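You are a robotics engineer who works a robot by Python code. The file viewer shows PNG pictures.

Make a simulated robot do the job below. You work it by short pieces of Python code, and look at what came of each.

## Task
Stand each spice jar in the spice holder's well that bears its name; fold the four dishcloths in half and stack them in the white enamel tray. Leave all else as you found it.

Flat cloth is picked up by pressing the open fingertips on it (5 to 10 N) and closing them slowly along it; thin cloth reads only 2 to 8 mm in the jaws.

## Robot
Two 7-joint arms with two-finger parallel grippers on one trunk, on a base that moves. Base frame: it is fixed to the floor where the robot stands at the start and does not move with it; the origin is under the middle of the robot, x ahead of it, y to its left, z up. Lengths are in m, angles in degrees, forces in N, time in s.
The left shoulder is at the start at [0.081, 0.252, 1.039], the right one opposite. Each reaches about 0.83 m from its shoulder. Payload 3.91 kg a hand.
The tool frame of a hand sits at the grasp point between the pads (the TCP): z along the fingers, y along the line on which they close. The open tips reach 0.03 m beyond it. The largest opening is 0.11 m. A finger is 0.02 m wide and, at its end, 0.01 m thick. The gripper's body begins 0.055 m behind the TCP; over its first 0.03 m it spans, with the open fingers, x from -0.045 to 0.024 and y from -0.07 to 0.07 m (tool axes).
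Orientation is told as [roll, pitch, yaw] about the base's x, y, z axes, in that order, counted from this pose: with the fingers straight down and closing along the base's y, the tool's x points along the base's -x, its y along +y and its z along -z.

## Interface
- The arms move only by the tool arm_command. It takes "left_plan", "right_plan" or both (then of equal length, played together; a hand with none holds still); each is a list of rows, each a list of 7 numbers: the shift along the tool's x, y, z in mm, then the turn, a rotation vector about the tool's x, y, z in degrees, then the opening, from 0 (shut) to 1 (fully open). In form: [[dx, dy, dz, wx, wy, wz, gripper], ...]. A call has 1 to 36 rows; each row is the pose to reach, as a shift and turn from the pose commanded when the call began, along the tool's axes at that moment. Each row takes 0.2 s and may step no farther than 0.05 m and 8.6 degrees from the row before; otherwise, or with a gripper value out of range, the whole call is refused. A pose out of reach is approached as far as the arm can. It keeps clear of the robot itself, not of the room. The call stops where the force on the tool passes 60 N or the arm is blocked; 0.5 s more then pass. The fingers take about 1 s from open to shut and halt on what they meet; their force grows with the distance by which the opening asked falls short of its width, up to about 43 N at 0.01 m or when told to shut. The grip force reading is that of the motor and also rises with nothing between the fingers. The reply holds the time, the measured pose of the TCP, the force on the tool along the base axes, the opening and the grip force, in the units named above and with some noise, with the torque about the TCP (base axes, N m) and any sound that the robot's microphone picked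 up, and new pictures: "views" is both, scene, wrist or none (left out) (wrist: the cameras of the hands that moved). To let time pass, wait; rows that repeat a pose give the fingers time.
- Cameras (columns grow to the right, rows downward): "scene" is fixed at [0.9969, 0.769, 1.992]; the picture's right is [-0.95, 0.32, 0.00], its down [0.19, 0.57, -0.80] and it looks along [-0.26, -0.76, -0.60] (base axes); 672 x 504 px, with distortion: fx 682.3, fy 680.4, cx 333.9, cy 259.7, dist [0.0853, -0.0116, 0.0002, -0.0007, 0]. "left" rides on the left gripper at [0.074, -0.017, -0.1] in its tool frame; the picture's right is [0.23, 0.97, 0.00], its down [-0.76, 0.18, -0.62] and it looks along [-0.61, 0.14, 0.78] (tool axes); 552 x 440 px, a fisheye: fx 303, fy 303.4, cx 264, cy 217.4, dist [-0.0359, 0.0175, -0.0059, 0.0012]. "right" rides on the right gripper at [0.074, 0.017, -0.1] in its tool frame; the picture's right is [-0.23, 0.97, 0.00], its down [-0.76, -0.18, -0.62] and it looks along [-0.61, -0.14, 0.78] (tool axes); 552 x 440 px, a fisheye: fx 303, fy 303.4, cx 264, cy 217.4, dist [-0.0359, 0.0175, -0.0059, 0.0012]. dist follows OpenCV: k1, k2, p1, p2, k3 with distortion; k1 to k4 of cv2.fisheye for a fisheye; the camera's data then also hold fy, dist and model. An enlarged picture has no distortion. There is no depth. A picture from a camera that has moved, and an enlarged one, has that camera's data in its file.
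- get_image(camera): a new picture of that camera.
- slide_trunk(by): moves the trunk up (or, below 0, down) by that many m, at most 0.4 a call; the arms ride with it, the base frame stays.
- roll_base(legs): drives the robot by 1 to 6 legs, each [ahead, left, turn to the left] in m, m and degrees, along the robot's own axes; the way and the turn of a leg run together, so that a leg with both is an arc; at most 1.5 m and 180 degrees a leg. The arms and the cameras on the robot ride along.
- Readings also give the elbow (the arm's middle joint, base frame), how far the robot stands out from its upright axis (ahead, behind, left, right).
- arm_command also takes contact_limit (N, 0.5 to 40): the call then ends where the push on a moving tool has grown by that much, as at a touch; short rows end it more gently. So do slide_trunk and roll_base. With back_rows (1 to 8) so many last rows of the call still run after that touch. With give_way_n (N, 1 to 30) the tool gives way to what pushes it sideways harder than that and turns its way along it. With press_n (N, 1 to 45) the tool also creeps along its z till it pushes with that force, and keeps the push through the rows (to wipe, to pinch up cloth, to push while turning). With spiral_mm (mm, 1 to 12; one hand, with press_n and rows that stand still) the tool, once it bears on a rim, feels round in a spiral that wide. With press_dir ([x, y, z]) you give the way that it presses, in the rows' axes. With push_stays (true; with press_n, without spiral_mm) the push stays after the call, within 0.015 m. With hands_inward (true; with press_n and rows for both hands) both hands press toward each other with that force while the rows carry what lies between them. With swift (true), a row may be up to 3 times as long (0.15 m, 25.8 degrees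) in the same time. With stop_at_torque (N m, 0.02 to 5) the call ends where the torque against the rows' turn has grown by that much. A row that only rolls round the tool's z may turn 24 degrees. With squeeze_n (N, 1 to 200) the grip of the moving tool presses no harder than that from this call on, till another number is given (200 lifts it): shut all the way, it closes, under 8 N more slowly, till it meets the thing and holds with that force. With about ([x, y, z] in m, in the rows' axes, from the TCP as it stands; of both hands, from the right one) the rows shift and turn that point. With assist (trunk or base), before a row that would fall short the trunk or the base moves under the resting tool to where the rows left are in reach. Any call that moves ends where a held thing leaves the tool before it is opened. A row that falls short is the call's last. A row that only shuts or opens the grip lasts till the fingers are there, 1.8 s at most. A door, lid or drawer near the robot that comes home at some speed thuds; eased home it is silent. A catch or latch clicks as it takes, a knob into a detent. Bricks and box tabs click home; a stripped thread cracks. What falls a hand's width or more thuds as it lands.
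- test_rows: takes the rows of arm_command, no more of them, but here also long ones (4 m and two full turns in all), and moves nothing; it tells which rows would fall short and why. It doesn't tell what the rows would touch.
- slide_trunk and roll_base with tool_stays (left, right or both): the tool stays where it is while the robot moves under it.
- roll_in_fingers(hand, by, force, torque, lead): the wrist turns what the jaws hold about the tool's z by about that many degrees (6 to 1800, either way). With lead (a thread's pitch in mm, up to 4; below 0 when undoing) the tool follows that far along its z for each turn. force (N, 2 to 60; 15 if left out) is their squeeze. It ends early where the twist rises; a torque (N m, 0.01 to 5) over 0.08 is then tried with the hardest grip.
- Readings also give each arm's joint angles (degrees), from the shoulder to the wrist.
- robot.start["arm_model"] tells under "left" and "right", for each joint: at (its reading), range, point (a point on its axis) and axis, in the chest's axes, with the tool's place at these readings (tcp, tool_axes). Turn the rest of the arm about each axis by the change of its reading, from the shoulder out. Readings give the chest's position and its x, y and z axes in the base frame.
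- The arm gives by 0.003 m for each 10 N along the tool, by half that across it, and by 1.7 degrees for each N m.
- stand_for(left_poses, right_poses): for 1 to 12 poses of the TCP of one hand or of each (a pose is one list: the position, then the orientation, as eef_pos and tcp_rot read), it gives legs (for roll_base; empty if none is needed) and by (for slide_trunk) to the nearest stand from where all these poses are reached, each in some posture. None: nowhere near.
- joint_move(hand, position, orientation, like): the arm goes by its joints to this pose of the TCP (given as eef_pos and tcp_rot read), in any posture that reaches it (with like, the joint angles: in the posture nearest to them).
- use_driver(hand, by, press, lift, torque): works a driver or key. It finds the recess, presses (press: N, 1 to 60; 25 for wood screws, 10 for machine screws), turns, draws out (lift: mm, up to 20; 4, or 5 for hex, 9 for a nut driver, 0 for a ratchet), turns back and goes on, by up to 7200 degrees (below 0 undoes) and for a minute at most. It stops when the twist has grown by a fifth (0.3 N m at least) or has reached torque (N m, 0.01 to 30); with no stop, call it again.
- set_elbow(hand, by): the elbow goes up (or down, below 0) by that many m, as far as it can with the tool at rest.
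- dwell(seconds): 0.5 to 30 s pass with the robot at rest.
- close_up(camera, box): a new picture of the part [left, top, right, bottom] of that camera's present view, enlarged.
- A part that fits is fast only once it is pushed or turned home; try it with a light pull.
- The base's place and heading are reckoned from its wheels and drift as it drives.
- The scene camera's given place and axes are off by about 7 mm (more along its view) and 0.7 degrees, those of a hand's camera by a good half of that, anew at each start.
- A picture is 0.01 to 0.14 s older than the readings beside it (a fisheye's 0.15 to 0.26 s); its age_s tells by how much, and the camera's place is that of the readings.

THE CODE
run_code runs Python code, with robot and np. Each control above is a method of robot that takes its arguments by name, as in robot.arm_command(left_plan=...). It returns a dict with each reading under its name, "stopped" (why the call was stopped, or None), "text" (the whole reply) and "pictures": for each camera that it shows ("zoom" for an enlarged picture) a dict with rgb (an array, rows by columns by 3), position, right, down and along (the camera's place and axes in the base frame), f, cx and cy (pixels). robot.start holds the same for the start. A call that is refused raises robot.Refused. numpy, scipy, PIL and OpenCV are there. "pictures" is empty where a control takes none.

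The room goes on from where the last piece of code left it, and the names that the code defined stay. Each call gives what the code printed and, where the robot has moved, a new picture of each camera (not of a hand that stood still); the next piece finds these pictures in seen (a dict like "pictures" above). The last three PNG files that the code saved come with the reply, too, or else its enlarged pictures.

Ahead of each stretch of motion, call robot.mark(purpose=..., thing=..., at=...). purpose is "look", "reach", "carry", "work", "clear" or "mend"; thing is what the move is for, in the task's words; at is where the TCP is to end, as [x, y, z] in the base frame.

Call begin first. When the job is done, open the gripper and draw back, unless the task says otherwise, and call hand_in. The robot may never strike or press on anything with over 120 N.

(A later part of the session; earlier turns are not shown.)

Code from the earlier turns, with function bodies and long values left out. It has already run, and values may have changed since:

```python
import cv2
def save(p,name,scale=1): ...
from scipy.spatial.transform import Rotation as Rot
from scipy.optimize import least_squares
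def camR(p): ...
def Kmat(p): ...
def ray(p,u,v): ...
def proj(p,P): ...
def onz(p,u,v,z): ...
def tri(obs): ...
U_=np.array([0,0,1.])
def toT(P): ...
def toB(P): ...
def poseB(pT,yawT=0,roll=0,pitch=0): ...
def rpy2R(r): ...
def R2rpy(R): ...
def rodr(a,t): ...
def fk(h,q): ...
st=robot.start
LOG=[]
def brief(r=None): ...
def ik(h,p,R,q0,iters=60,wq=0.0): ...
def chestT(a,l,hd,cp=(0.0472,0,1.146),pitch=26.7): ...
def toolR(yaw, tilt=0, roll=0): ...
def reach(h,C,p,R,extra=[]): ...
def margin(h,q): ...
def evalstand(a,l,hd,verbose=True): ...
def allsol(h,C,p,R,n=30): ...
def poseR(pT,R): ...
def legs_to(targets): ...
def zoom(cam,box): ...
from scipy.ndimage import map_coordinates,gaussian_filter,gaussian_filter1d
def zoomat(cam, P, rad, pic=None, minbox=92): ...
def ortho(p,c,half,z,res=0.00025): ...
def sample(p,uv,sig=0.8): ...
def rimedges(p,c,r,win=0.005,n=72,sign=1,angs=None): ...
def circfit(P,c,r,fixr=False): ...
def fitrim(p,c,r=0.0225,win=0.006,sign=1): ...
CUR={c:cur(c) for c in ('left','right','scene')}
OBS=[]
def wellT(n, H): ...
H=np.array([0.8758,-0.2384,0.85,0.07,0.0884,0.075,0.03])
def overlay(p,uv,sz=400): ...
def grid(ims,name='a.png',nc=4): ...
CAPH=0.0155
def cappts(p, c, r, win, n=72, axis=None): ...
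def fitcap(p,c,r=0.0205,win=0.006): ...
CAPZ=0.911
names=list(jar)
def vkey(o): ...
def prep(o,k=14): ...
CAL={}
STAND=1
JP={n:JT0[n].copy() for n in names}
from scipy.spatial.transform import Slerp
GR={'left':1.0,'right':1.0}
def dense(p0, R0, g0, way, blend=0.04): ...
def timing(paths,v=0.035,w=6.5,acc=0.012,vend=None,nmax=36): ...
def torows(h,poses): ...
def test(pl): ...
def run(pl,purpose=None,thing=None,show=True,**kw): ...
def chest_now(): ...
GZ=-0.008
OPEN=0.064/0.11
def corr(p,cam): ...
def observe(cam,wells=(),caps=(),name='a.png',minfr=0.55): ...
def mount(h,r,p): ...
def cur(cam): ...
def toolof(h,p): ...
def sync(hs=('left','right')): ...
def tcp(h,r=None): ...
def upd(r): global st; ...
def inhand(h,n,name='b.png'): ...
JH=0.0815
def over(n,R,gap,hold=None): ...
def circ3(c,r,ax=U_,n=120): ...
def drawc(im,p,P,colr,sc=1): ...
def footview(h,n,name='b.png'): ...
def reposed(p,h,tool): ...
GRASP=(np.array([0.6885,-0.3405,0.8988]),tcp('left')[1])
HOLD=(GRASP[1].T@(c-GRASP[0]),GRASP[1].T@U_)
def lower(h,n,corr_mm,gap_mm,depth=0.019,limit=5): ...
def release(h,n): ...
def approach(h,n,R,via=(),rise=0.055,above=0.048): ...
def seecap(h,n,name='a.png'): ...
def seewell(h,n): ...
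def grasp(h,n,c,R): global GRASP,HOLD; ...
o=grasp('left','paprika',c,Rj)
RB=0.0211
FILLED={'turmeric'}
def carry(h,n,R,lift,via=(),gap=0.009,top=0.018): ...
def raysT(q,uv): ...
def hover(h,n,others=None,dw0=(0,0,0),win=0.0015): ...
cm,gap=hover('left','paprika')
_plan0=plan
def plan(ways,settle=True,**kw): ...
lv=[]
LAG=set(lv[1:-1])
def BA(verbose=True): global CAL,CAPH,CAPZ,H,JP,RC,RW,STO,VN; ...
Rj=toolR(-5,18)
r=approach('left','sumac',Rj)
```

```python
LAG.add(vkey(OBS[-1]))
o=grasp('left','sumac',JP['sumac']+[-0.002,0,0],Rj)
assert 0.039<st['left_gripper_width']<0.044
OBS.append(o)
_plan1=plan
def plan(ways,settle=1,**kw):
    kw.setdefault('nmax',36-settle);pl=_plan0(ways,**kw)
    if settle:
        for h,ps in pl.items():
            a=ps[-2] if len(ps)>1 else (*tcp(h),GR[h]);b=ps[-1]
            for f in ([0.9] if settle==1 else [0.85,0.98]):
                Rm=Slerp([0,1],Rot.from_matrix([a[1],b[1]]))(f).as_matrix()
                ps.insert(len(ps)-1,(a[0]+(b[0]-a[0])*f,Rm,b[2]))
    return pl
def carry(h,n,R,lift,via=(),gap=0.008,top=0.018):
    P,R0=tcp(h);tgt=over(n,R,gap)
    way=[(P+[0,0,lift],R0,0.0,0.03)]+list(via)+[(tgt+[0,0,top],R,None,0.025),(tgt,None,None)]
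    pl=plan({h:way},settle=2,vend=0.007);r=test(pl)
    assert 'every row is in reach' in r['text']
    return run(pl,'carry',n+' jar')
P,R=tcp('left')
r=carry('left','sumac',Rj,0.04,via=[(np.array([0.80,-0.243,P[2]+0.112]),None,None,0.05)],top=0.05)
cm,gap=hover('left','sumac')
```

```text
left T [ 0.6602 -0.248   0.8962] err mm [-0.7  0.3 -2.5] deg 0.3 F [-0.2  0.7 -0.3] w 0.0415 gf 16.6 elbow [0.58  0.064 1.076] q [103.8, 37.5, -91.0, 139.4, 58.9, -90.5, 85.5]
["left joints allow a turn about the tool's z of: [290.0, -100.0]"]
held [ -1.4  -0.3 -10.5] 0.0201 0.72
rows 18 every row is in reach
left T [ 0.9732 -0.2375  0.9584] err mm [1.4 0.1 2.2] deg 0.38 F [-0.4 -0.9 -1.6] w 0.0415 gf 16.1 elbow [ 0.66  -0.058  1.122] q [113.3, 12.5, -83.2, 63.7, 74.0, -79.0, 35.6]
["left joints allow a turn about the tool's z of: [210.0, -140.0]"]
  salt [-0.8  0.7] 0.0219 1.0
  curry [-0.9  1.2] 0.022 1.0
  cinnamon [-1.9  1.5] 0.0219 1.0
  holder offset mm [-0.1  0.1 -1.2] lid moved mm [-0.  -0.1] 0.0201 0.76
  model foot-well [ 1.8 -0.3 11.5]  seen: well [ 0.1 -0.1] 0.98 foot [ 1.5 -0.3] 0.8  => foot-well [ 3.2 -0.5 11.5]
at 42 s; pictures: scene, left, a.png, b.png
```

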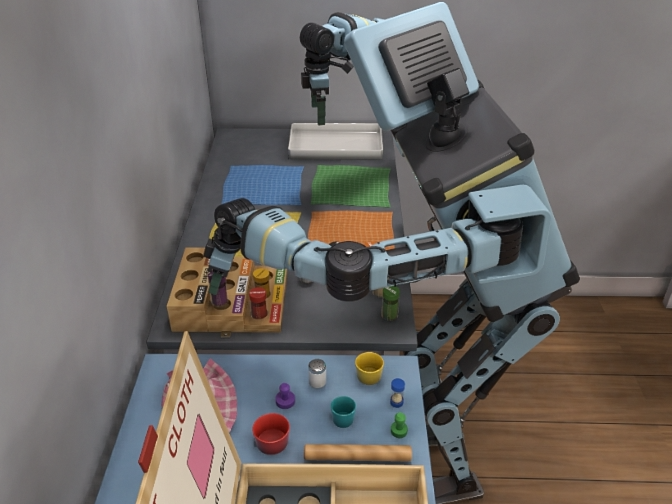

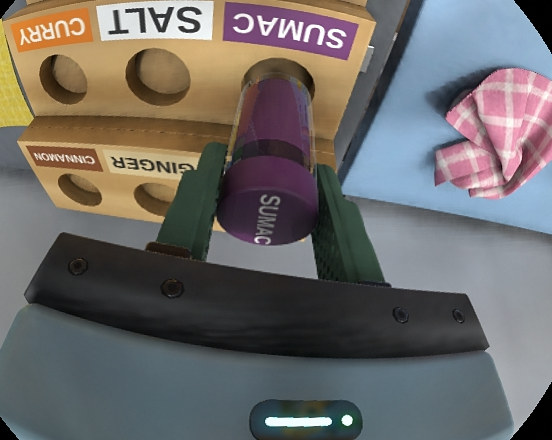

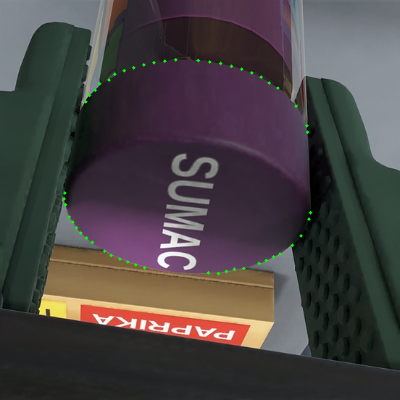

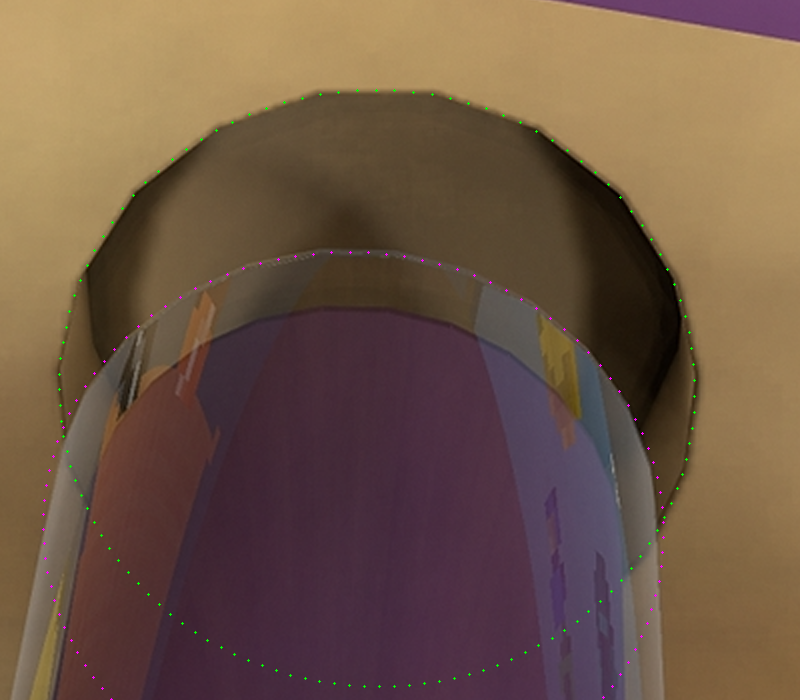

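```python
def sideview(h,n,name='c.png'):
    CUR['scene']=cur('scene');pc=corr(CUR['scene'],'scene');P,R=tcp(h);top=P+R@HOLD[0];ax=R@HOLD[1];foot=top-ax*JH;well=wellT(n,H)
    p=zoomat('scene',well+[0,0,0.02],0.03,pc,minbox=90);q=corr(p,'scene');sc=4
    u=proj(q,toB(well+[0,0,0.03]))[0];x0=int(u[0]-110);y0=int(u[1]-125)
    im=cv2.resize(p['rgb'],None,fx=sc,fy=sc,interpolation=cv2.INTER_CUBIC)
    for Pc,cc in ((circ3(well,RW,n=60),(0,255,0)),(circ3(foot,RB,ax,n=60),(255,0,255)),(circ3(top-ax*CAPH,RC,ax,n=60),(0,255,255))):
        for u in proj(q,toB(Pc)): cv2.circle(im,(int(round((u[0]+.5)*sc-.5)),int(round((u[1]+.5)*sc-.5))),1,cc,-1)
    save(im[max(0,y0)*sc:(y0+250)*sc,max(0,x0)*sc:(x0+220)*sc],name);return p
ps=sideview('left','sumac')
print([(l['left_eef_pos'][2]) for l in LOG[-4:]])
```

```text
[0.9047, 0.9475, 0.8976, 0.9591]
at 42 s; pictures: c.png
```

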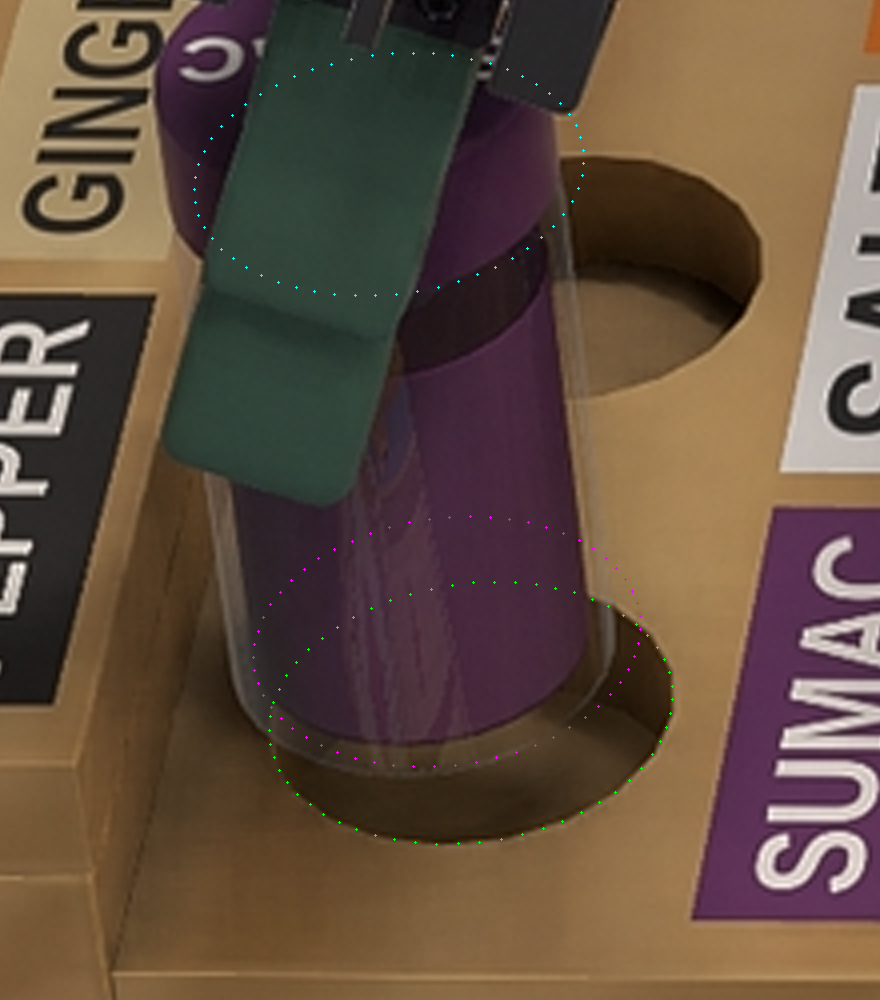

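```python
OBS.pop()  # the sumac lid's pose at the grasp was too noisy to calibrate on
def edgescore(q,Gx,Gy,P3):
    uv=proj(q,toB(P3));t=np.gradient(uv,axis=0);t/=np.linalg.norm(t,axis=1)[:,None]+1e-9;nrm=np.c_[-t[:,1],t[:,0]]
    g=np.stack([map_coordinates(Gx[...,k],[uv[:,1],uv[:,0]],order=1)*nrm[:,0]+map_coordinates(Gy[...,k],[uv[:,1],uv[:,0]],order=1)*nrm[:,1] for k in range(3)],-1)
    return np.minimum(np.linalg.norm(g,axis=1),6).mean()
def twoview(h,n,cm,gap,name='c.png',span=5):
    # the hand camera fixes a line on which the foot lies; the scene camera picks the point on it
    well=wellT(n,H);P,R=tcp(h);ax=R@HOLD[1];f0=well+np.r_[-cm,gap]/1000
    Cc=toT(corr(CUR[h],h)['position']);u=(Cc-f0)*[1,1,0];u/=np.linalg.norm(u);d=Cc-(f0+u*RB*0.85);d/=d[2]
    pc=corr(cur('scene'),'scene');p=zoomat('scene',well+[0,0,0.02],0.03,pc,minbox=90);q=corr(p,'scene');Cs=toT(q['position'])
    im=gaussian_filter(p['rgb'].astype(float),(0.7,0.7,0));Gy,Gx=np.gradient(im,axis=(0,1))
    a0=np.arctan2(*(Cs-well)[[1,0]]);th=a0+np.radians(np.linspace(-88,88,60));nr=np.c_[np.cos(th),np.sin(th),0*th]
    X,uv,g=rimedges(q,well,RW,0.0015,angs=th[5:-5]);s=least_squares(lambda x:np.linalg.norm(X[:,:2]-x,axis=1)-RW,well[:2],loss='cauchy',f_scale=0.0002);ws=np.r_[s.x-well[:2],0]
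    dz=np.arange(-span,span+0.01,0.2)/1000;sc=[]
    for z in dz:
        f=f0+d*z+ws;hh=np.linspace(0.002,0.026,25)[:,None]
        sc.append(edgescore(q,Gx,Gy,f+RB*nr)+0.5*edgescore(q,Gx,Gy,f+RB*nr[0]+hh*ax)+0.5*edgescore(q,Gx,Gy,f+RB*nr[-1]+hh*ax))
    sc=np.array(sc);z=dz[sc.argmax()];f=f0+d*z
    print('  scene: well off',(ws*1000).round(1)[:2],'dz',round(z*1000,1),'score',sc[::3].round(1),'=> foot-well',((f-well)*1000).round(1))
    k=4;u0=proj(q,toB(well+[0,0,0.015]))[0];x0=max(0,int(u0[0]-90));y0=max(0,int(u0[1]-80));I=cv2.resize(p['rgb'],None,fx=k,fy=k,interpolation=cv2.INTER_CUBIC)
    for Pc,cc in ((circ3(well+ws,RW,n=50),(0,255,0)),(circ3(f+ws,RB,ax,n=50),(255,0,255)),(circ3(f+ws+ax*0.025,RB,ax,n=50),(0,255,255))):
        for u in proj(q,toB(Pc)): cv2.circle(I,(int(round((u[0]+.5)*k-.5)),int(round((u[1]+.5)*k-.5))),1,cc,-1)
    save(I[y0*k:(y0+160)*k,x0*k:(x0+180)*k],name)
    return (well-f)[:2]*1000,(f-well)[2]*1000
cm2,gap2=twoview('left','sumac',cm,gap)
```

```text
scene: well off [-0.  -0.1] dz -3.0 score [ 6.7  7.7  8.1 10.2 10.   8.9  7.8  6.3  6.4  6.4  7.9  8.4  7.7  6.7  6.1  5.5  4.2] => foot-well [ 4.9 -0.4  8.5]
at 42 s; pictures: c.png
```

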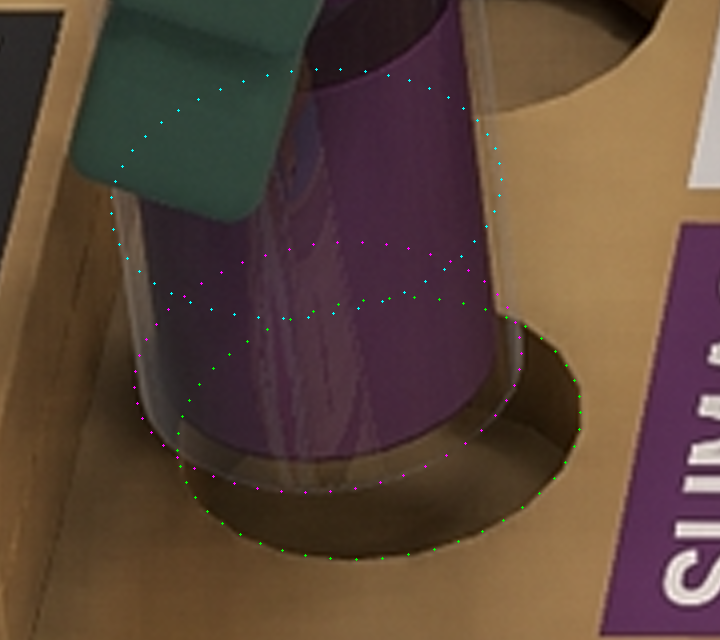

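```python
def lower(h,n,corr_mm,gap_mm,depth=0.019,limit=5):
    P,R=tcp(h);d=np.array([corr_mm[0],corr_mm[1],0])/1000;g=gap_mm/1000
    zs=[g*0.3,g*0.75]+list(g+np.linspace(0,depth,5)[1:])
    pl={h:[(P+d-[0,0,z],R,0.0) for z in zs]}
    r=run(pl,'carry',n+' jar',contact_limit=limit,show=False)
    print(r['stopped'],'F',toT(r[h+'_ft_force']).round(1),'sunk mm',round((P[2]-tcp(h)[0][2]-g)*1000,1),'rise over grasp',round((tcp(h)[0][2]-GRASP[0][2])*1000,1));return r
r=lower('left','sumac',(-4.7,0.4),8.6)
```

```text
STOPPED stopped in row 6 (left hand): the force on the tool changed by as much as was asked; the commanded pose now lies on the row's line, as far along as the tool got
stopped in row 6 (left hand): the force on the tool changed by as much as was asked; the commanded pose now lies on the row's line, as far along as the tool got F [0.3 0.3 0.3] sunk mm 13.4 rise over grasp 40.3
at 44 s; pictures: scene, left
```

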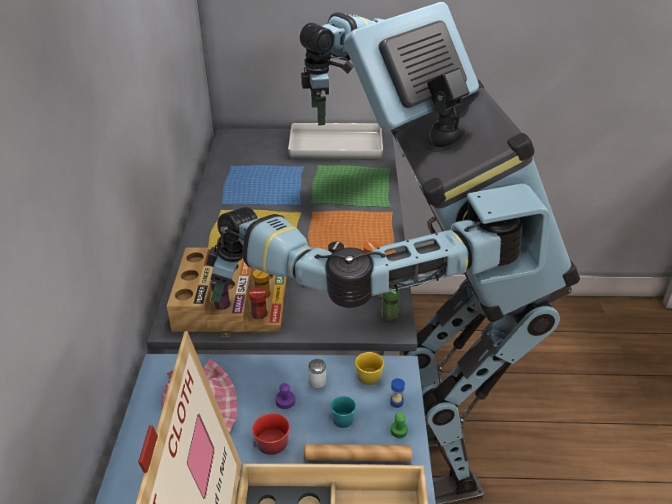

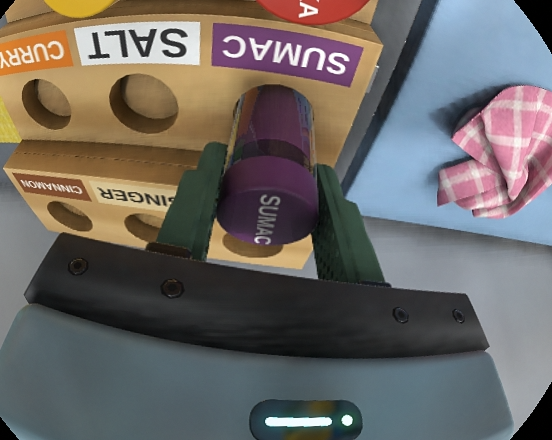

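```python
FILLED.add('sumac')
def grasp(h,n,c,R):
    global HOLD,GRASP
    pj=c+[0,0,GZ];pl=plan({h:[(pj,R,OPEN)]},v=0.02,acc=0.008,settle=0);pl[h].append((pj,R,0.0))
    run(pl,'reach',n+' jar',squeeze_n=20);GRASP=tcp(h);P,R=GRASP
    q=corr(zoomat(h,c,0.026,corr(CUR[h],h)),h);c2,r_,uv,near,fr=fitcap(q,c,win=0.005);Cc=toT(q['position'])
    c3=Cc+(c2-Cc)*(1+0.8*(0.02095/r_-1))
    HOLD=(R.T@(c3-P),R.T@U_);print('held',(HOLD[0]*1000).round(1),'r',round(r_,4),round(fr,2),'depth fix',((c3-c2)*1000).round(1));save(overlay(q,uv,400),'a.png')
    assert 0.039<st[h+'_gripper_width']<0.044
release('left','sumac')
Rj=toolR(-15,20)
r=approach('left','salt',Rj)
c,ok=seecap('left','salt')
```

```text
rows 13 every row is in reach
left T [ 0.768  -0.4072  0.9449] err mm [ 0.7 -1.6 -1.7] deg 0.43 F [0.4 0.1 0.4] w 0.0642 gf 0.1 elbow [ 0.666 -0.083  1.109] q [110.6, 7.8, -86.8, 107.1, 65.9, -88.5, 73.2]
["left joints allow a turn about the tool's z of: [250.0, -120.0]"]
salt lid off map mm [-1.6 -1.6] 0.0205 0.86
at 47 s; pictures: scene, left, a.png
```

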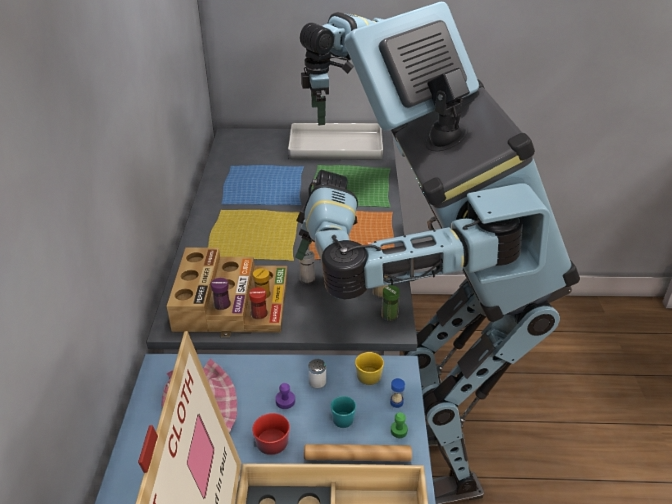

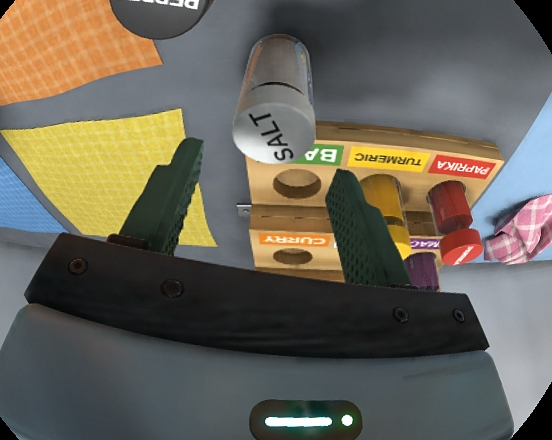

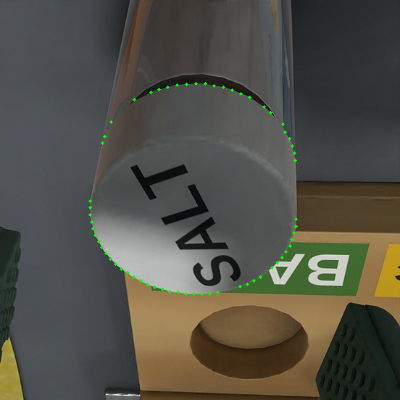

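```python
grasp('left','salt',(JP['salt']+c)/2,Rj)
P,R=tcp('left')
r=carry('left','salt',Rj,0.05,via=[(np.array([0.815,-0.383,P[2]+0.112]),None,None,0.04)],top=0.05)
cm,gap=hover('left','salt',win=0.002)
def twoview(h,n,cm,gap,cam='scene',name='c.png',span=4):
    well=wellT(n,H);P,R=tcp(h);ax=R@HOLD[1];f0=well+np.r_[-cm,gap]/1000
    Cc=toT(corr(CUR[h],h)['position']);u=(Cc-f0)*[1,1,0];u/=np.linalg.norm(u);d=Cc-(f0+u*RB*0.85);d/=d[2]
    pc=corr(cur(cam),cam);p=zoomat(cam,well+[0,0,0.015],0.03,pc,minbox=90);q=corr(p,cam);Cs=toT(q['position'])
    im=gaussian_filter(p['rgb'].astype(float),(0.7,0.7,0));Gy,Gx=np.gradient(im,axis=(0,1))
    a0=np.arctan2(*(Cs-well)[[1,0]]);th=a0+np.radians(np.linspace(-88,88,60));nr=np.c_[np.cos(th),np.sin(th),0*th]
    ws=np.zeros(3)
    for w in (0.003,0.001):
        X,uv,g=rimedges(q,well+ws,RW,w,angs=th[5:-5]);s=least_squares(lambda x:np.linalg.norm(X[:,:2]-x,axis=1)-RW,(well+ws)[:2],loss='cauchy',f_scale=0.0002);ws=np.r_[s.x-well[:2],0]
    dz=np.arange(-span,span+0.01,0.2)/1000;sc=[]
    for z in dz:
        f=f0+d*z+ws;hh=np.linspace(0.002,0.026,25)[:,None]
        sc.append(edgescore(q,Gx,Gy,f+RB*nr)+0.5*edgescore(q,Gx,Gy,f+RB*nr[0]+hh*ax)+0.5*edgescore(q,Gx,Gy,f+RB*nr[-1]+hh*ax))
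    sc=np.array(sc);z=dz[sc.argmax()];f=f0+d*z
    print(' ',cam,'well off',(ws*1000).round(1)[:2],'dz',round(z*1000,1),'score',sc[::3].round(1),'=> foot-well',((f-well)*1000).round(1))
    uv=proj(q,toB(np.vstack([circ3(well,0.03),circ3(well+[0,0,0.04],0.03)])));x0,y0=np.maximum(0,uv.min(0)).astype(int);x1,y1=uv.max(0).astype(int)
    k=max(1,int(round(750/max(x1-x0,y1-y0))));I=cv2.resize(p['rgb'],None,fx=k,fy=k,interpolation=cv2.INTER_CUBIC)
    for Pc,cc in ((circ3(well+ws,RW,n=50),(0,255,0)),(circ3(f+ws,RB,ax,n=50),(255,0,255)),(circ3(f+ws+ax*0.025,RB,ax,n=50),(0,255,255))):
        for u in proj(q,toB(Pc)): cv2.circle(I,(int(round((u[0]+.5)*k-.5)),int(round((u[1]+.5)*k-.5))),1,cc,-1)
    save(I[y0*k:y1*k,x0*k:x1*k],name)
    return (well-f)[:2]*1000,(f-well)[2]*1000
cm2,gap2=twoview('left','salt',cm,gap,'right')
```

```text
left T [ 0.7663 -0.4065  0.8979] err mm [-0.3 -0.1 -0.8] deg 0.26 F [-0.4  0.7  0.5] w 0.0413 gf 16.2 elbow [ 0.662 -0.084  1.079] q [106.2, 8.1, -90.4, 106.5, 60.6, -85.3, 73.0]
["left joints allow a turn about the tool's z of: [260.0, -130.0]"]
held [-3.2  0.3 -5.8] r 0.0201 0.9 depth fix [ 3.5 -0.3 -2.2]
rows 16 every row is in reach
left T [ 0.9682 -0.3103  0.9624] err mm [-0.7  2.9  2.2] deg 0.43 F [ 0.6  1.1 -0.7] w 0.0413 gf 16.8 elbow [ 0.67  -0.096  1.116] q [112.2, 5.6, -81.2, 62.4, 72.2, -77.6, 30.8]
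["left joints allow a turn about the tool's z of: [200.0, -170.0]"]
  curry [-2.   1.3] 0.0221 1.0
  holder offset mm [-1.9  1.2 -0.1] lid moved mm [-0.3 -0.2] 0.0209 0.86
  model foot-well [ 1.5  1.3 10.3]  seen: well [ 0.1 -0.2] 1.0 foot [-0.9  0. ] 0.8  => foot-well [ 0.6  1.5 10.3]
  right well off [1.2 0.2] dz 0.2 score [ 8.1  8.2  7.1  8.2  8.   9.  11.  11.4 11.3 10.4  7.1  8.   8.8  9.3] => foot-well [ 0.4  1.6 10.5]
at 54 s; pictures: scene, left, a.png, b.png, c.png
```

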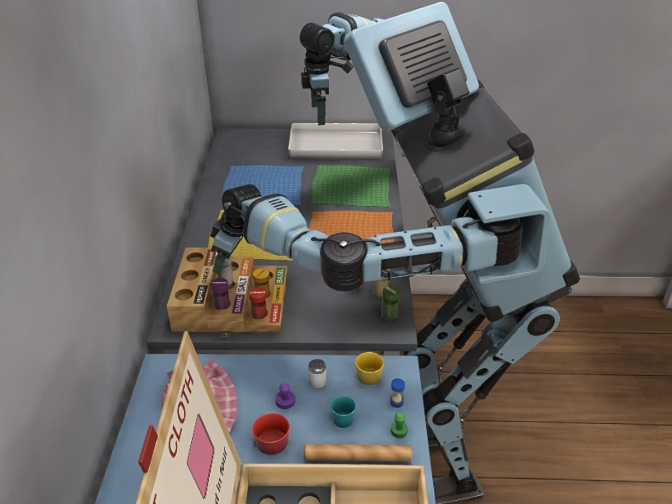

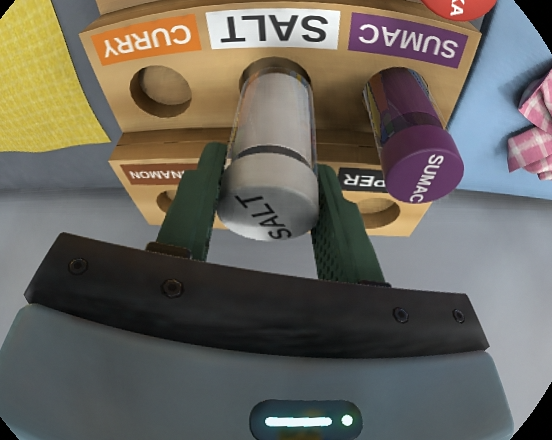

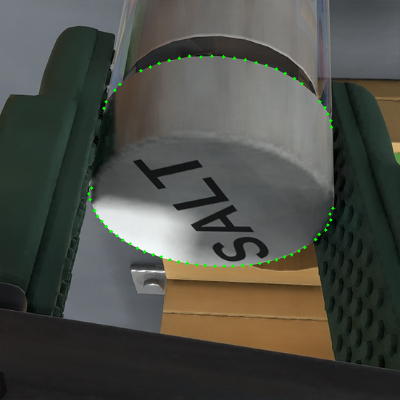

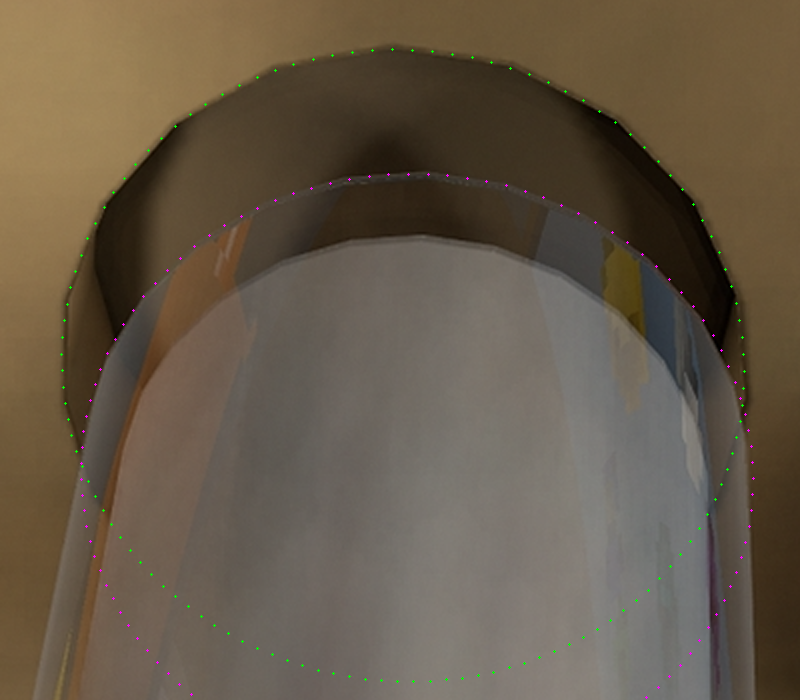

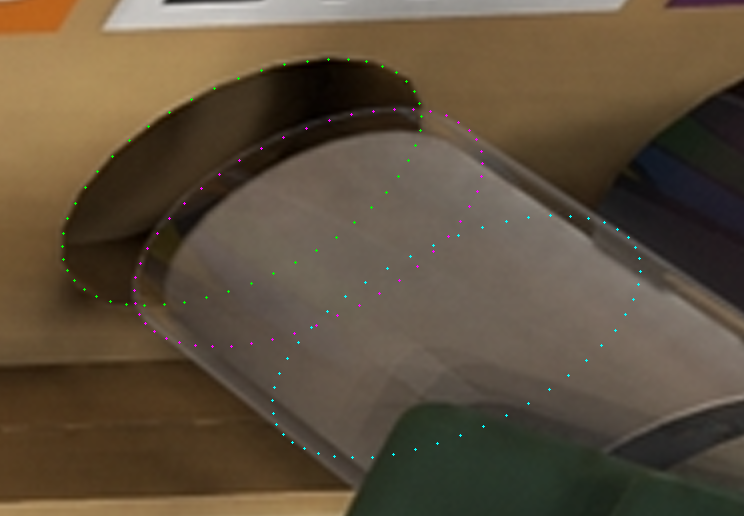

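```python
r=lower('left','salt',(cm2+cm)/2,gap2)
```

```text
STOPPED stopped in row 6 (left hand): the force on the tool changed by as much as was asked; the commanded pose now lies on the row's line, as far along as the tool got
stopped in row 6 (left hand): the force on the tool changed by as much as was asked; the commanded pose now lies on the row's line, as far along as the tool got F [-0.1 -0.3 -0.3] sunk mm 13.6 rise over grasp 40.4
at 56 s; pictures: scene, left
```

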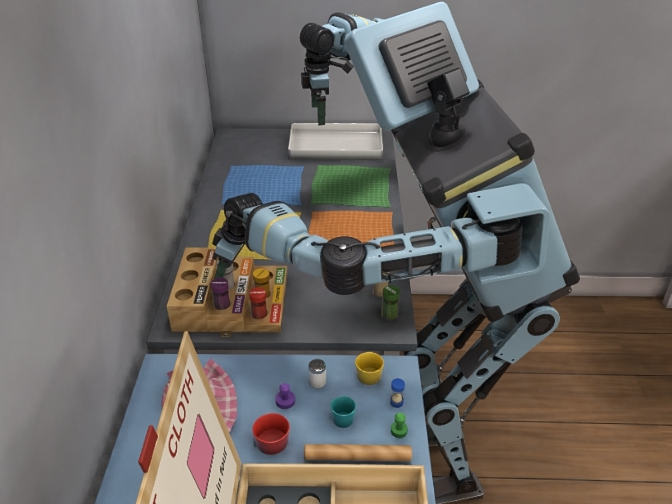

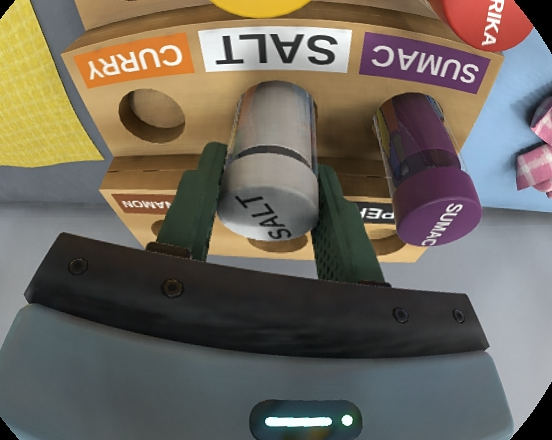

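```python
FILLED.add('salt')
def tw(h,poses):
    rows=torows(h,[(p,R,GR[h]) for p,R in poses]);return robot.test_rows(**{h+'_plan':rows})['text']
P,R=tcp('left')
for yaw in (-20,-40,-60):
    Rj=toolR(yaw,25);pj=JP['curry']+[0,0,GZ]
    print('curry',yaw,tw('left',[(P+[0,0,0.07],R),(pj+[0,0,0.06],Rj),(pj,Rj),(pj+[0,0,0.11],Rj),(wellT('curry',H)+[0,0,0.12],toolR(-18,25)),(wellT('curry',H)+[0,0,0.06],toolR(-18,25))]))
for tilt in (32,36,40):
    Rj=toolR(-25,tilt);pj=JP['pepper']+[0,0,GZ];Rw=toolR(-6,tilt)
    print('pepper',tilt,tw('left',[(P+[0,0,0.07],R),(pj+[0,0,0.06],Rj),(pj,Rj),(pj+[0,0,0.14],Rj),(wellT('pepper',H)+[0,0,0.13],Rw),(wellT('pepper',H)+[0,0,0.06],Rw)]))
```

```text
curry -20 left hand would fall short: row 2, 3, 4 (row 2: the arm would meet the robot's body; short by 0.017 m and 0.0 degrees; another posture of the arm reaches the last pose; with assist the robot looks for a place from which the rows are in reach)
curry -40 left hand would fall short: row 4 (row 4: the arm would meet the robot's body; short by 0.048 m and 0.0 degrees; another posture of the arm reaches the last pose; with assist the robot looks for a place from which the rows are in reach)
curry -60 every row is in reach
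pepper 32 every row is in reach
pepper 36 every row is in reach
pepper 40 every row is in reach
at 56 s; pictures: scene
```

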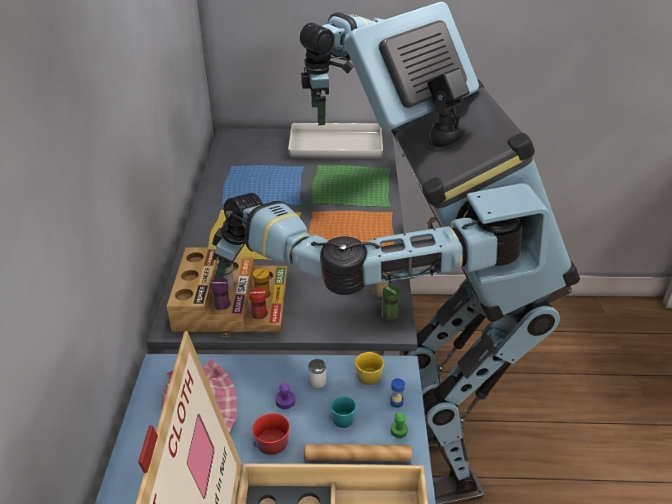

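```python
def release(h,n,w=0.058):
    P,R=tcp(h);r=run({h:[(P,R,w/0.11)]},'clear',n+' jar',show=False)
def approach(h,n,R,via=(),rise=0.055,above=0.048):
    P,R0=tcp(h);pj=JP[n]+[0,0,GZ]
    way=([(P+[0,0,rise+0.015],R0,GR[h],0.025)] if rise else [])+list(via)+[(pj+[0,0,above],R,OPEN)]
    pl=plan({h:way});r=test(pl)
    assert 'every row is in reach' in r['text']
    return run(pl,'reach',n+' jar')
release('left','salt')
Rj=toolR(-60,22)
r=approach('left','curry',Rj,above=0.052)
c,ok=seecap('left','curry')
```

```text
rows 17 every row is in reach
left T [ 0.5966 -0.4499  0.9505] err mm [ 1.3 -1.6 -0.1] deg 0.45 F [0.2 0.4 0.7] w 0.0632 gf 0.1 elbow [ 0.669 -0.1    1.092] q [108.6, 5.0, -87.1, 132.0, 67.7, -84.7, 55.8]
["left joints allow a turn about the tool's z of: [240.0, -130.0]"]
curry lid off map mm [-2.   0.3] 0.0205 0.96
at 60 s; pictures: scene, left, a.png
```

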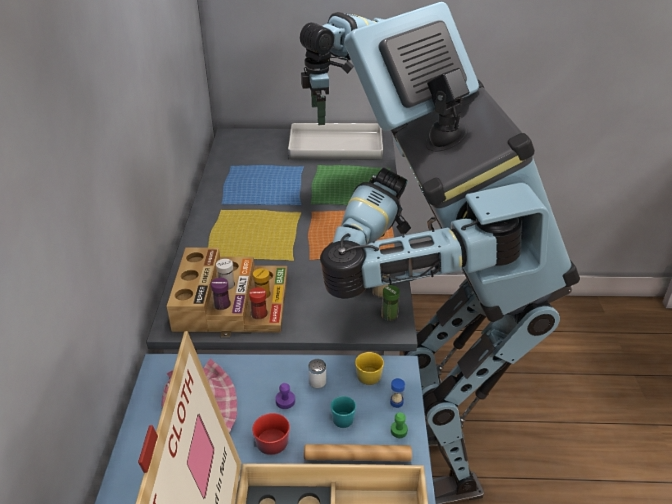

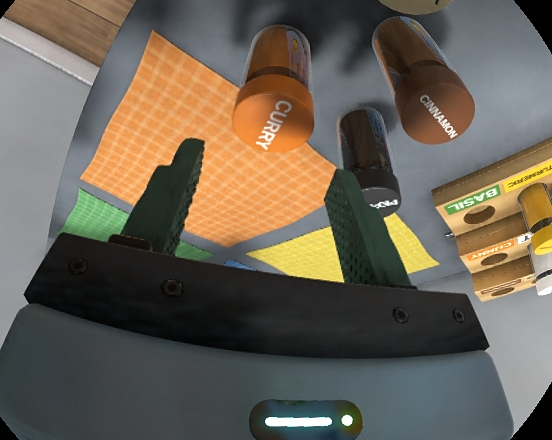

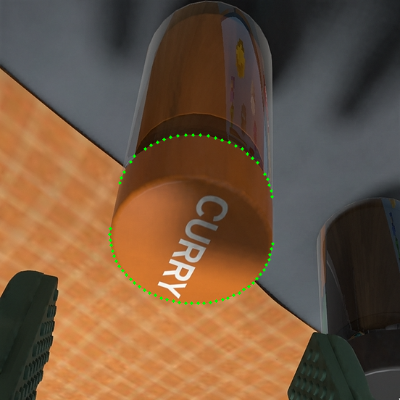

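```python
grasp('left','curry',(JP['curry']+c)/2,Rj)
P,R=tcp('left');Rw=toolR(-15,22)
r=carry('left','curry',Rw,0.112,top=0.045)
cm,gap=hover('left','curry',win=0.003)
cm2,gap2=twoview('left','curry',cm,gap,'right')
```

```text
left T [ 0.5944 -0.4481  0.899 ] err mm [0.1 0.1 0.4] deg 0.35 F [-0.   0.4 -0.1] w 0.0411 gf 16.7 elbow [ 0.662 -0.095  1.058] q [103.4, 6.3, -94.5, 131.6, 58.1, -81.5, 55.0]
["left joints allow a turn about the tool's z of: [210.0, -140.0]"]
held [-3.1  0.1 -6.1] r 0.0206 0.83 depth fix [ 0.9 -1.1 -0.8]
rows 21 every row is in reach
left T [ 0.9709 -0.3885  0.9589] err mm [ 0.9  0.8 -1. ] deg 0.1 F [ 0.2 -0.9 -2. ] w 0.0411 gf 16.3 elbow [ 0.675 -0.164  1.117] q [112.1, -5.5, -81.8, 54.0, 69.2, -76.2, 34.2]
["left joints allow a turn about the tool's z of: [200.0, -140.0]"]
  pepper [-1.4 -1.9] 0.0219 1.0
  holder offset mm [ 0.6 -0.5 -1.2] lid moved mm [-0.3  0. ] 0.0208 0.9
  model foot-well [0.2 1.2 8.2]  seen: well [-0.2 -0.1] 0.96 foot [-0.6  0. ] 0.98  => foot-well [-0.2  1.3  8.2]
  right well off [1.  0.4] dz -1.2 score [5.1 5.2 6.  6.7 5.9 7.3 7.1 6.9 5.5 3.9 3.7 3.9 4.2 4.7] => foot-well [0.5 1.3 7. ]
at 67 s; pictures: scene, left, a.png, b.png, c.png
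```

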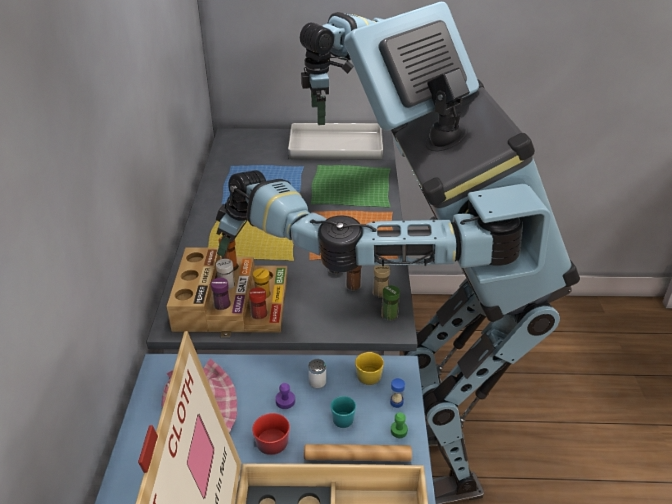

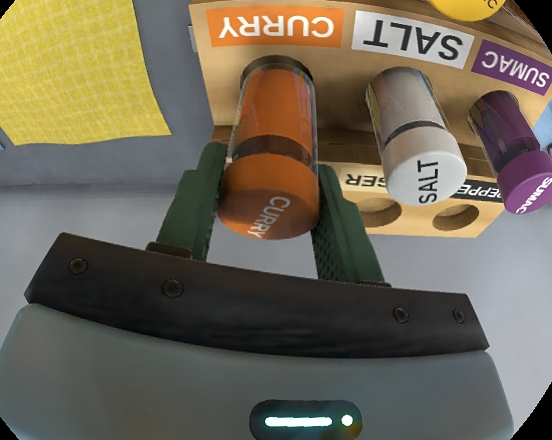

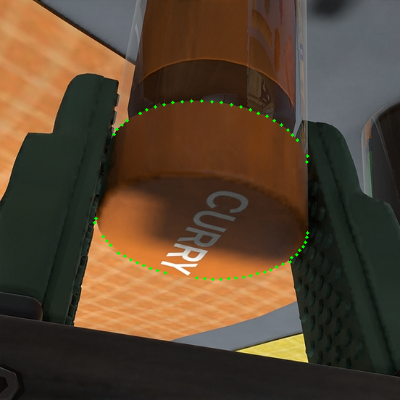

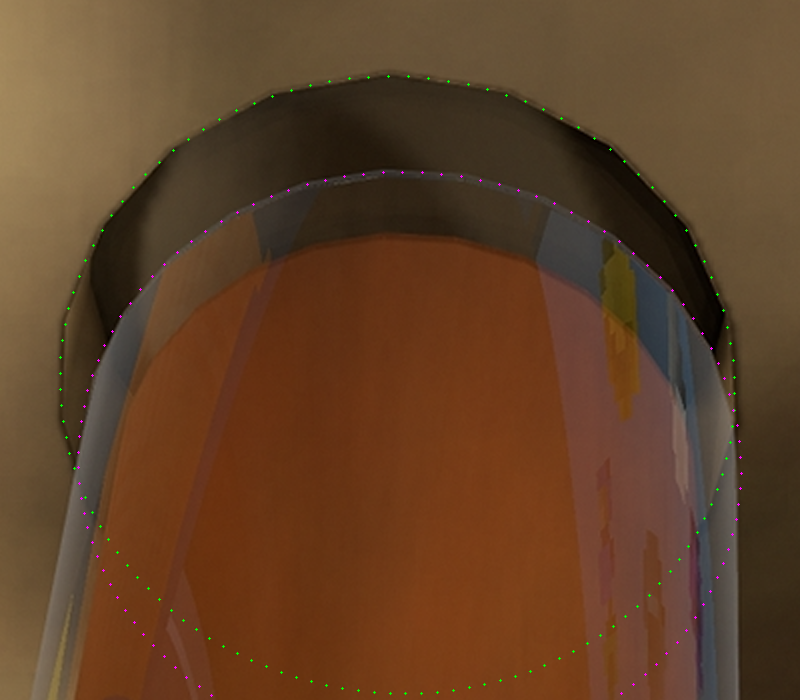

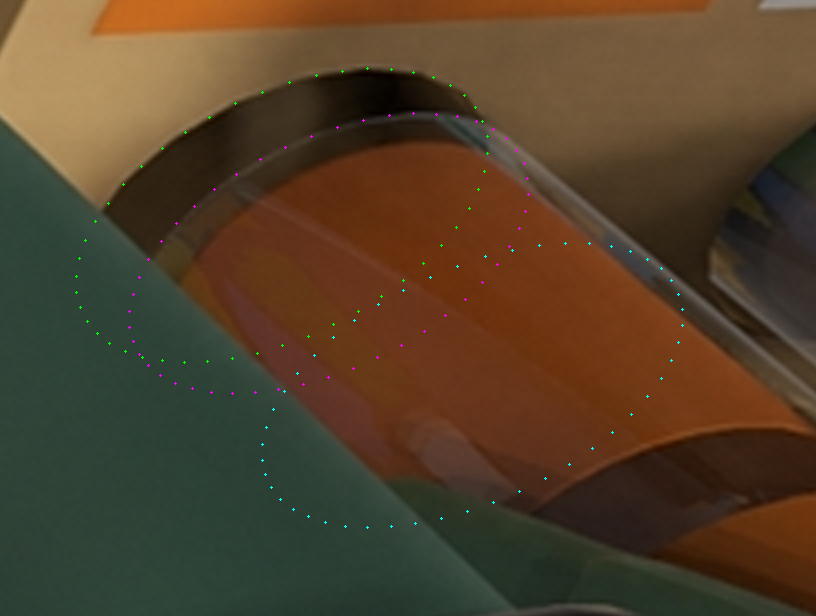

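```python
r=lower('left','curry',(cm2+cm)/2,(gap+gap2)/2)
```

```text
STOPPED stopped in row 6 (left hand): the force on the tool changed by as much as was asked; the commanded pose now lies on the row's line, as far along as the tool got
stopped in row 6 (left hand): the force on the tool changed by as much as was asked; the commanded pose now lies on the row's line, as far along as the tool got F [0.7 0.1 0.1] sunk mm 13.6 rise over grasp 38.7
at 69 s; pictures: scene, left
```

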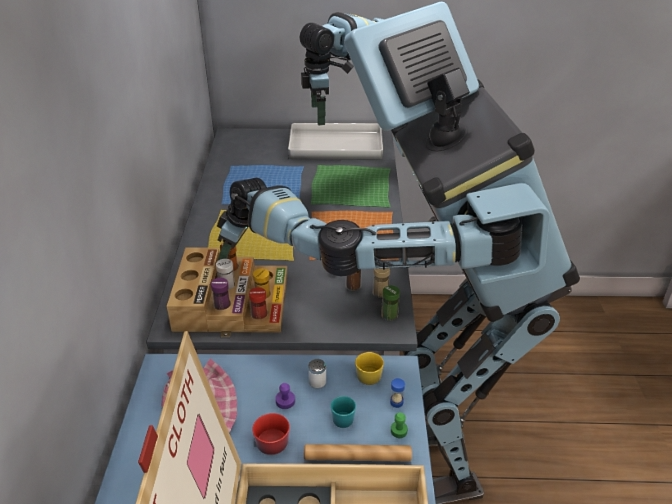

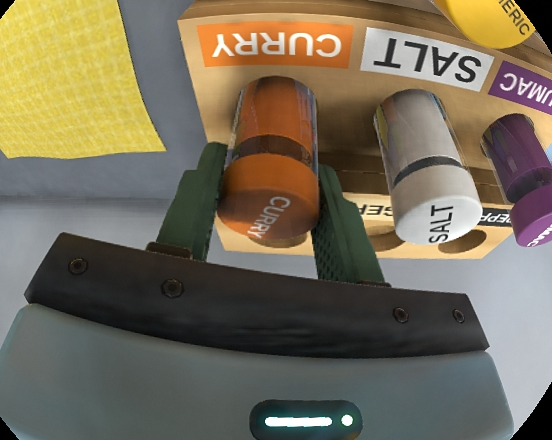

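```python
FILLED.add('curry')
P,R=tcp('left');Rj=toolR(-8,33);pj=JP['pepper']+[0,0,GZ];Rw=toolR(-6,33)
t=tw('left',[(P+[0,0,0.07],R),(pj+[0,0,0.05],Rj),(pj,Rj),(pj+[0,0,0.05],Rj),(np.array([0.82,-0.37,1.04]),Rj),(wellT('pepper',H)+[0,0,0.135],Rw),(wellT('pepper',H)+[0.008,0,0.09],Rw),(wellT('pepper',H)+[0.008,0,0.055],Rw)]);print(t)
assert 'every row' in t
release('left','curry')
r=approach('left','pepper',Rj,above=0.05)
c,ok=seecap('left','pepper')
```

```text
every row is in reach
rows 14 every row is in reach
left T [ 0.6914 -0.4474  0.9483] err mm [ 0.9  0.2 -0.3] deg 0.29 F [-0.9 -0.4  0. ] w 0.0633 gf 0.1 elbow [ 0.669 -0.139  1.088] q [108.0, -1.2, -90.1, 120.9, 50.0, -100.9, 98.9]
["left joints allow a turn about the tool's z of: [200.0, -90.0]"]
pepper lid off map mm [-4.  -0.1] 0.0202 0.92
at 73 s; pictures: scene, left, a.png
```

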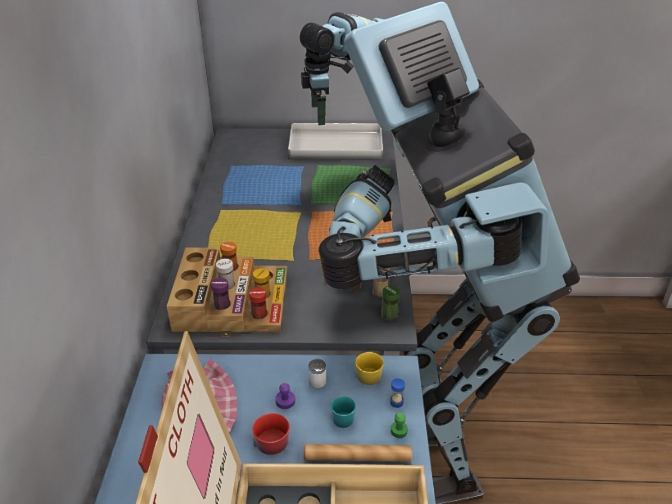

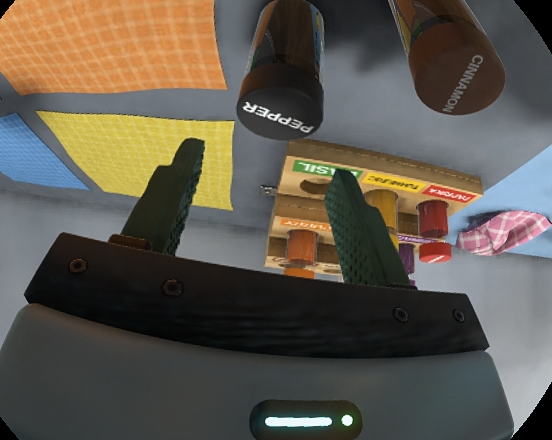

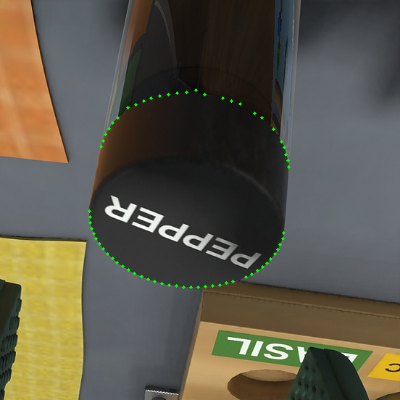

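```python
def grasp(h,n,c,R,fit=True):
    global HOLD,GRASP
    pj=c+[0,0,GZ];pl=plan({h:[(pj,R,OPEN)]},v=0.02,acc=0.008,settle=0);pl[h].append((pj,R,0.0))
    run(pl,'reach',n+' jar',squeeze_n=20);GRASP=tcp(h);P,R=GRASP
    assert 0.039<st[h+'_gripper_width']<0.044
    x=R.T@(JP[n]-(P+pj)/2);x[1]=0;HOLD=(x,R.T@U_);print('held by map',(x*1000).round(1))
    q=corr(zoomat(h,[c,c-[0,0,JH]],0.026,corr(CUR[h],h)),h)
    if fit:
        c2,r_,uv,near,fr=fitcap(q,c,win=0.005);Cc=toT(q['position']);c3=Cc+(c2-Cc)*(1+0.8*(0.02095/r_-1))
        print('held by lid',(R.T@(c3-P)*1000).round(1),'r',round(r_,4),round(fr,2))
        if fr>0.75: HOLD=(R.T@(c3-P),R.T@U_)
    im=cv2.resize(q['rgb'],None,fx=1.5,fy=1.5,interpolation=cv2.INTER_CUBIC);top=P+R@HOLD[0]
    im=np.clip(255*(im/255.)**0.7,0,255).astype(np.uint8)
    drawc(im,q,circ3(top,RC),(0,255,0),1.5);drawc(im,q,circ3(top-U_*CAPH,RC),(0,255,255),1.5);drawc(im,q,circ3(top-U_*JH,RB),(255,0,255),1.5);save(im,'a.png')
grasp('left','pepper',JP['pepper']+[-0.001,0,0],Rj,fit=False)
P,R=tcp('left')
r=carry('left','pepper',Rw,0.05,via=[(np.array([0.82,-0.372,P[2]+0.137]),None,None,0.05)],top=0.047,gap=0.009)
```

```text
left T [ 0.6894 -0.4494  0.9002] err mm [-0.  -1.7  1.5] deg 0.45 F [ 0.3 -0.1 -0.2] w 0.041 gf 17.3 elbow [ 0.665 -0.138  1.063] q [104.5, -1.0, -96.8, 119.4, 44.0, -97.0, 100.0]
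["left joints allow a turn about the tool's z of: [140.0, -100.0]"]
held by map [-4.7  0.  -5.6]
rows 21 every row is in reach
left T [ 1.0592 -0.2341  0.9901] err mm [ 0.3  3.  -0.3] deg 0.34 F [ 0.2  0.1 -1.1] w 0.041 gf 17.0 elbow [ 0.669 -0.103  1.122] q [112.8, 4.1, -77.1, 44.0, 65.1, -65.5, 24.7]
["left joints allow a turn about the tool's z of: [200.0, -150.0]"]
at 80 s; pictures: scene, left, a.png
```

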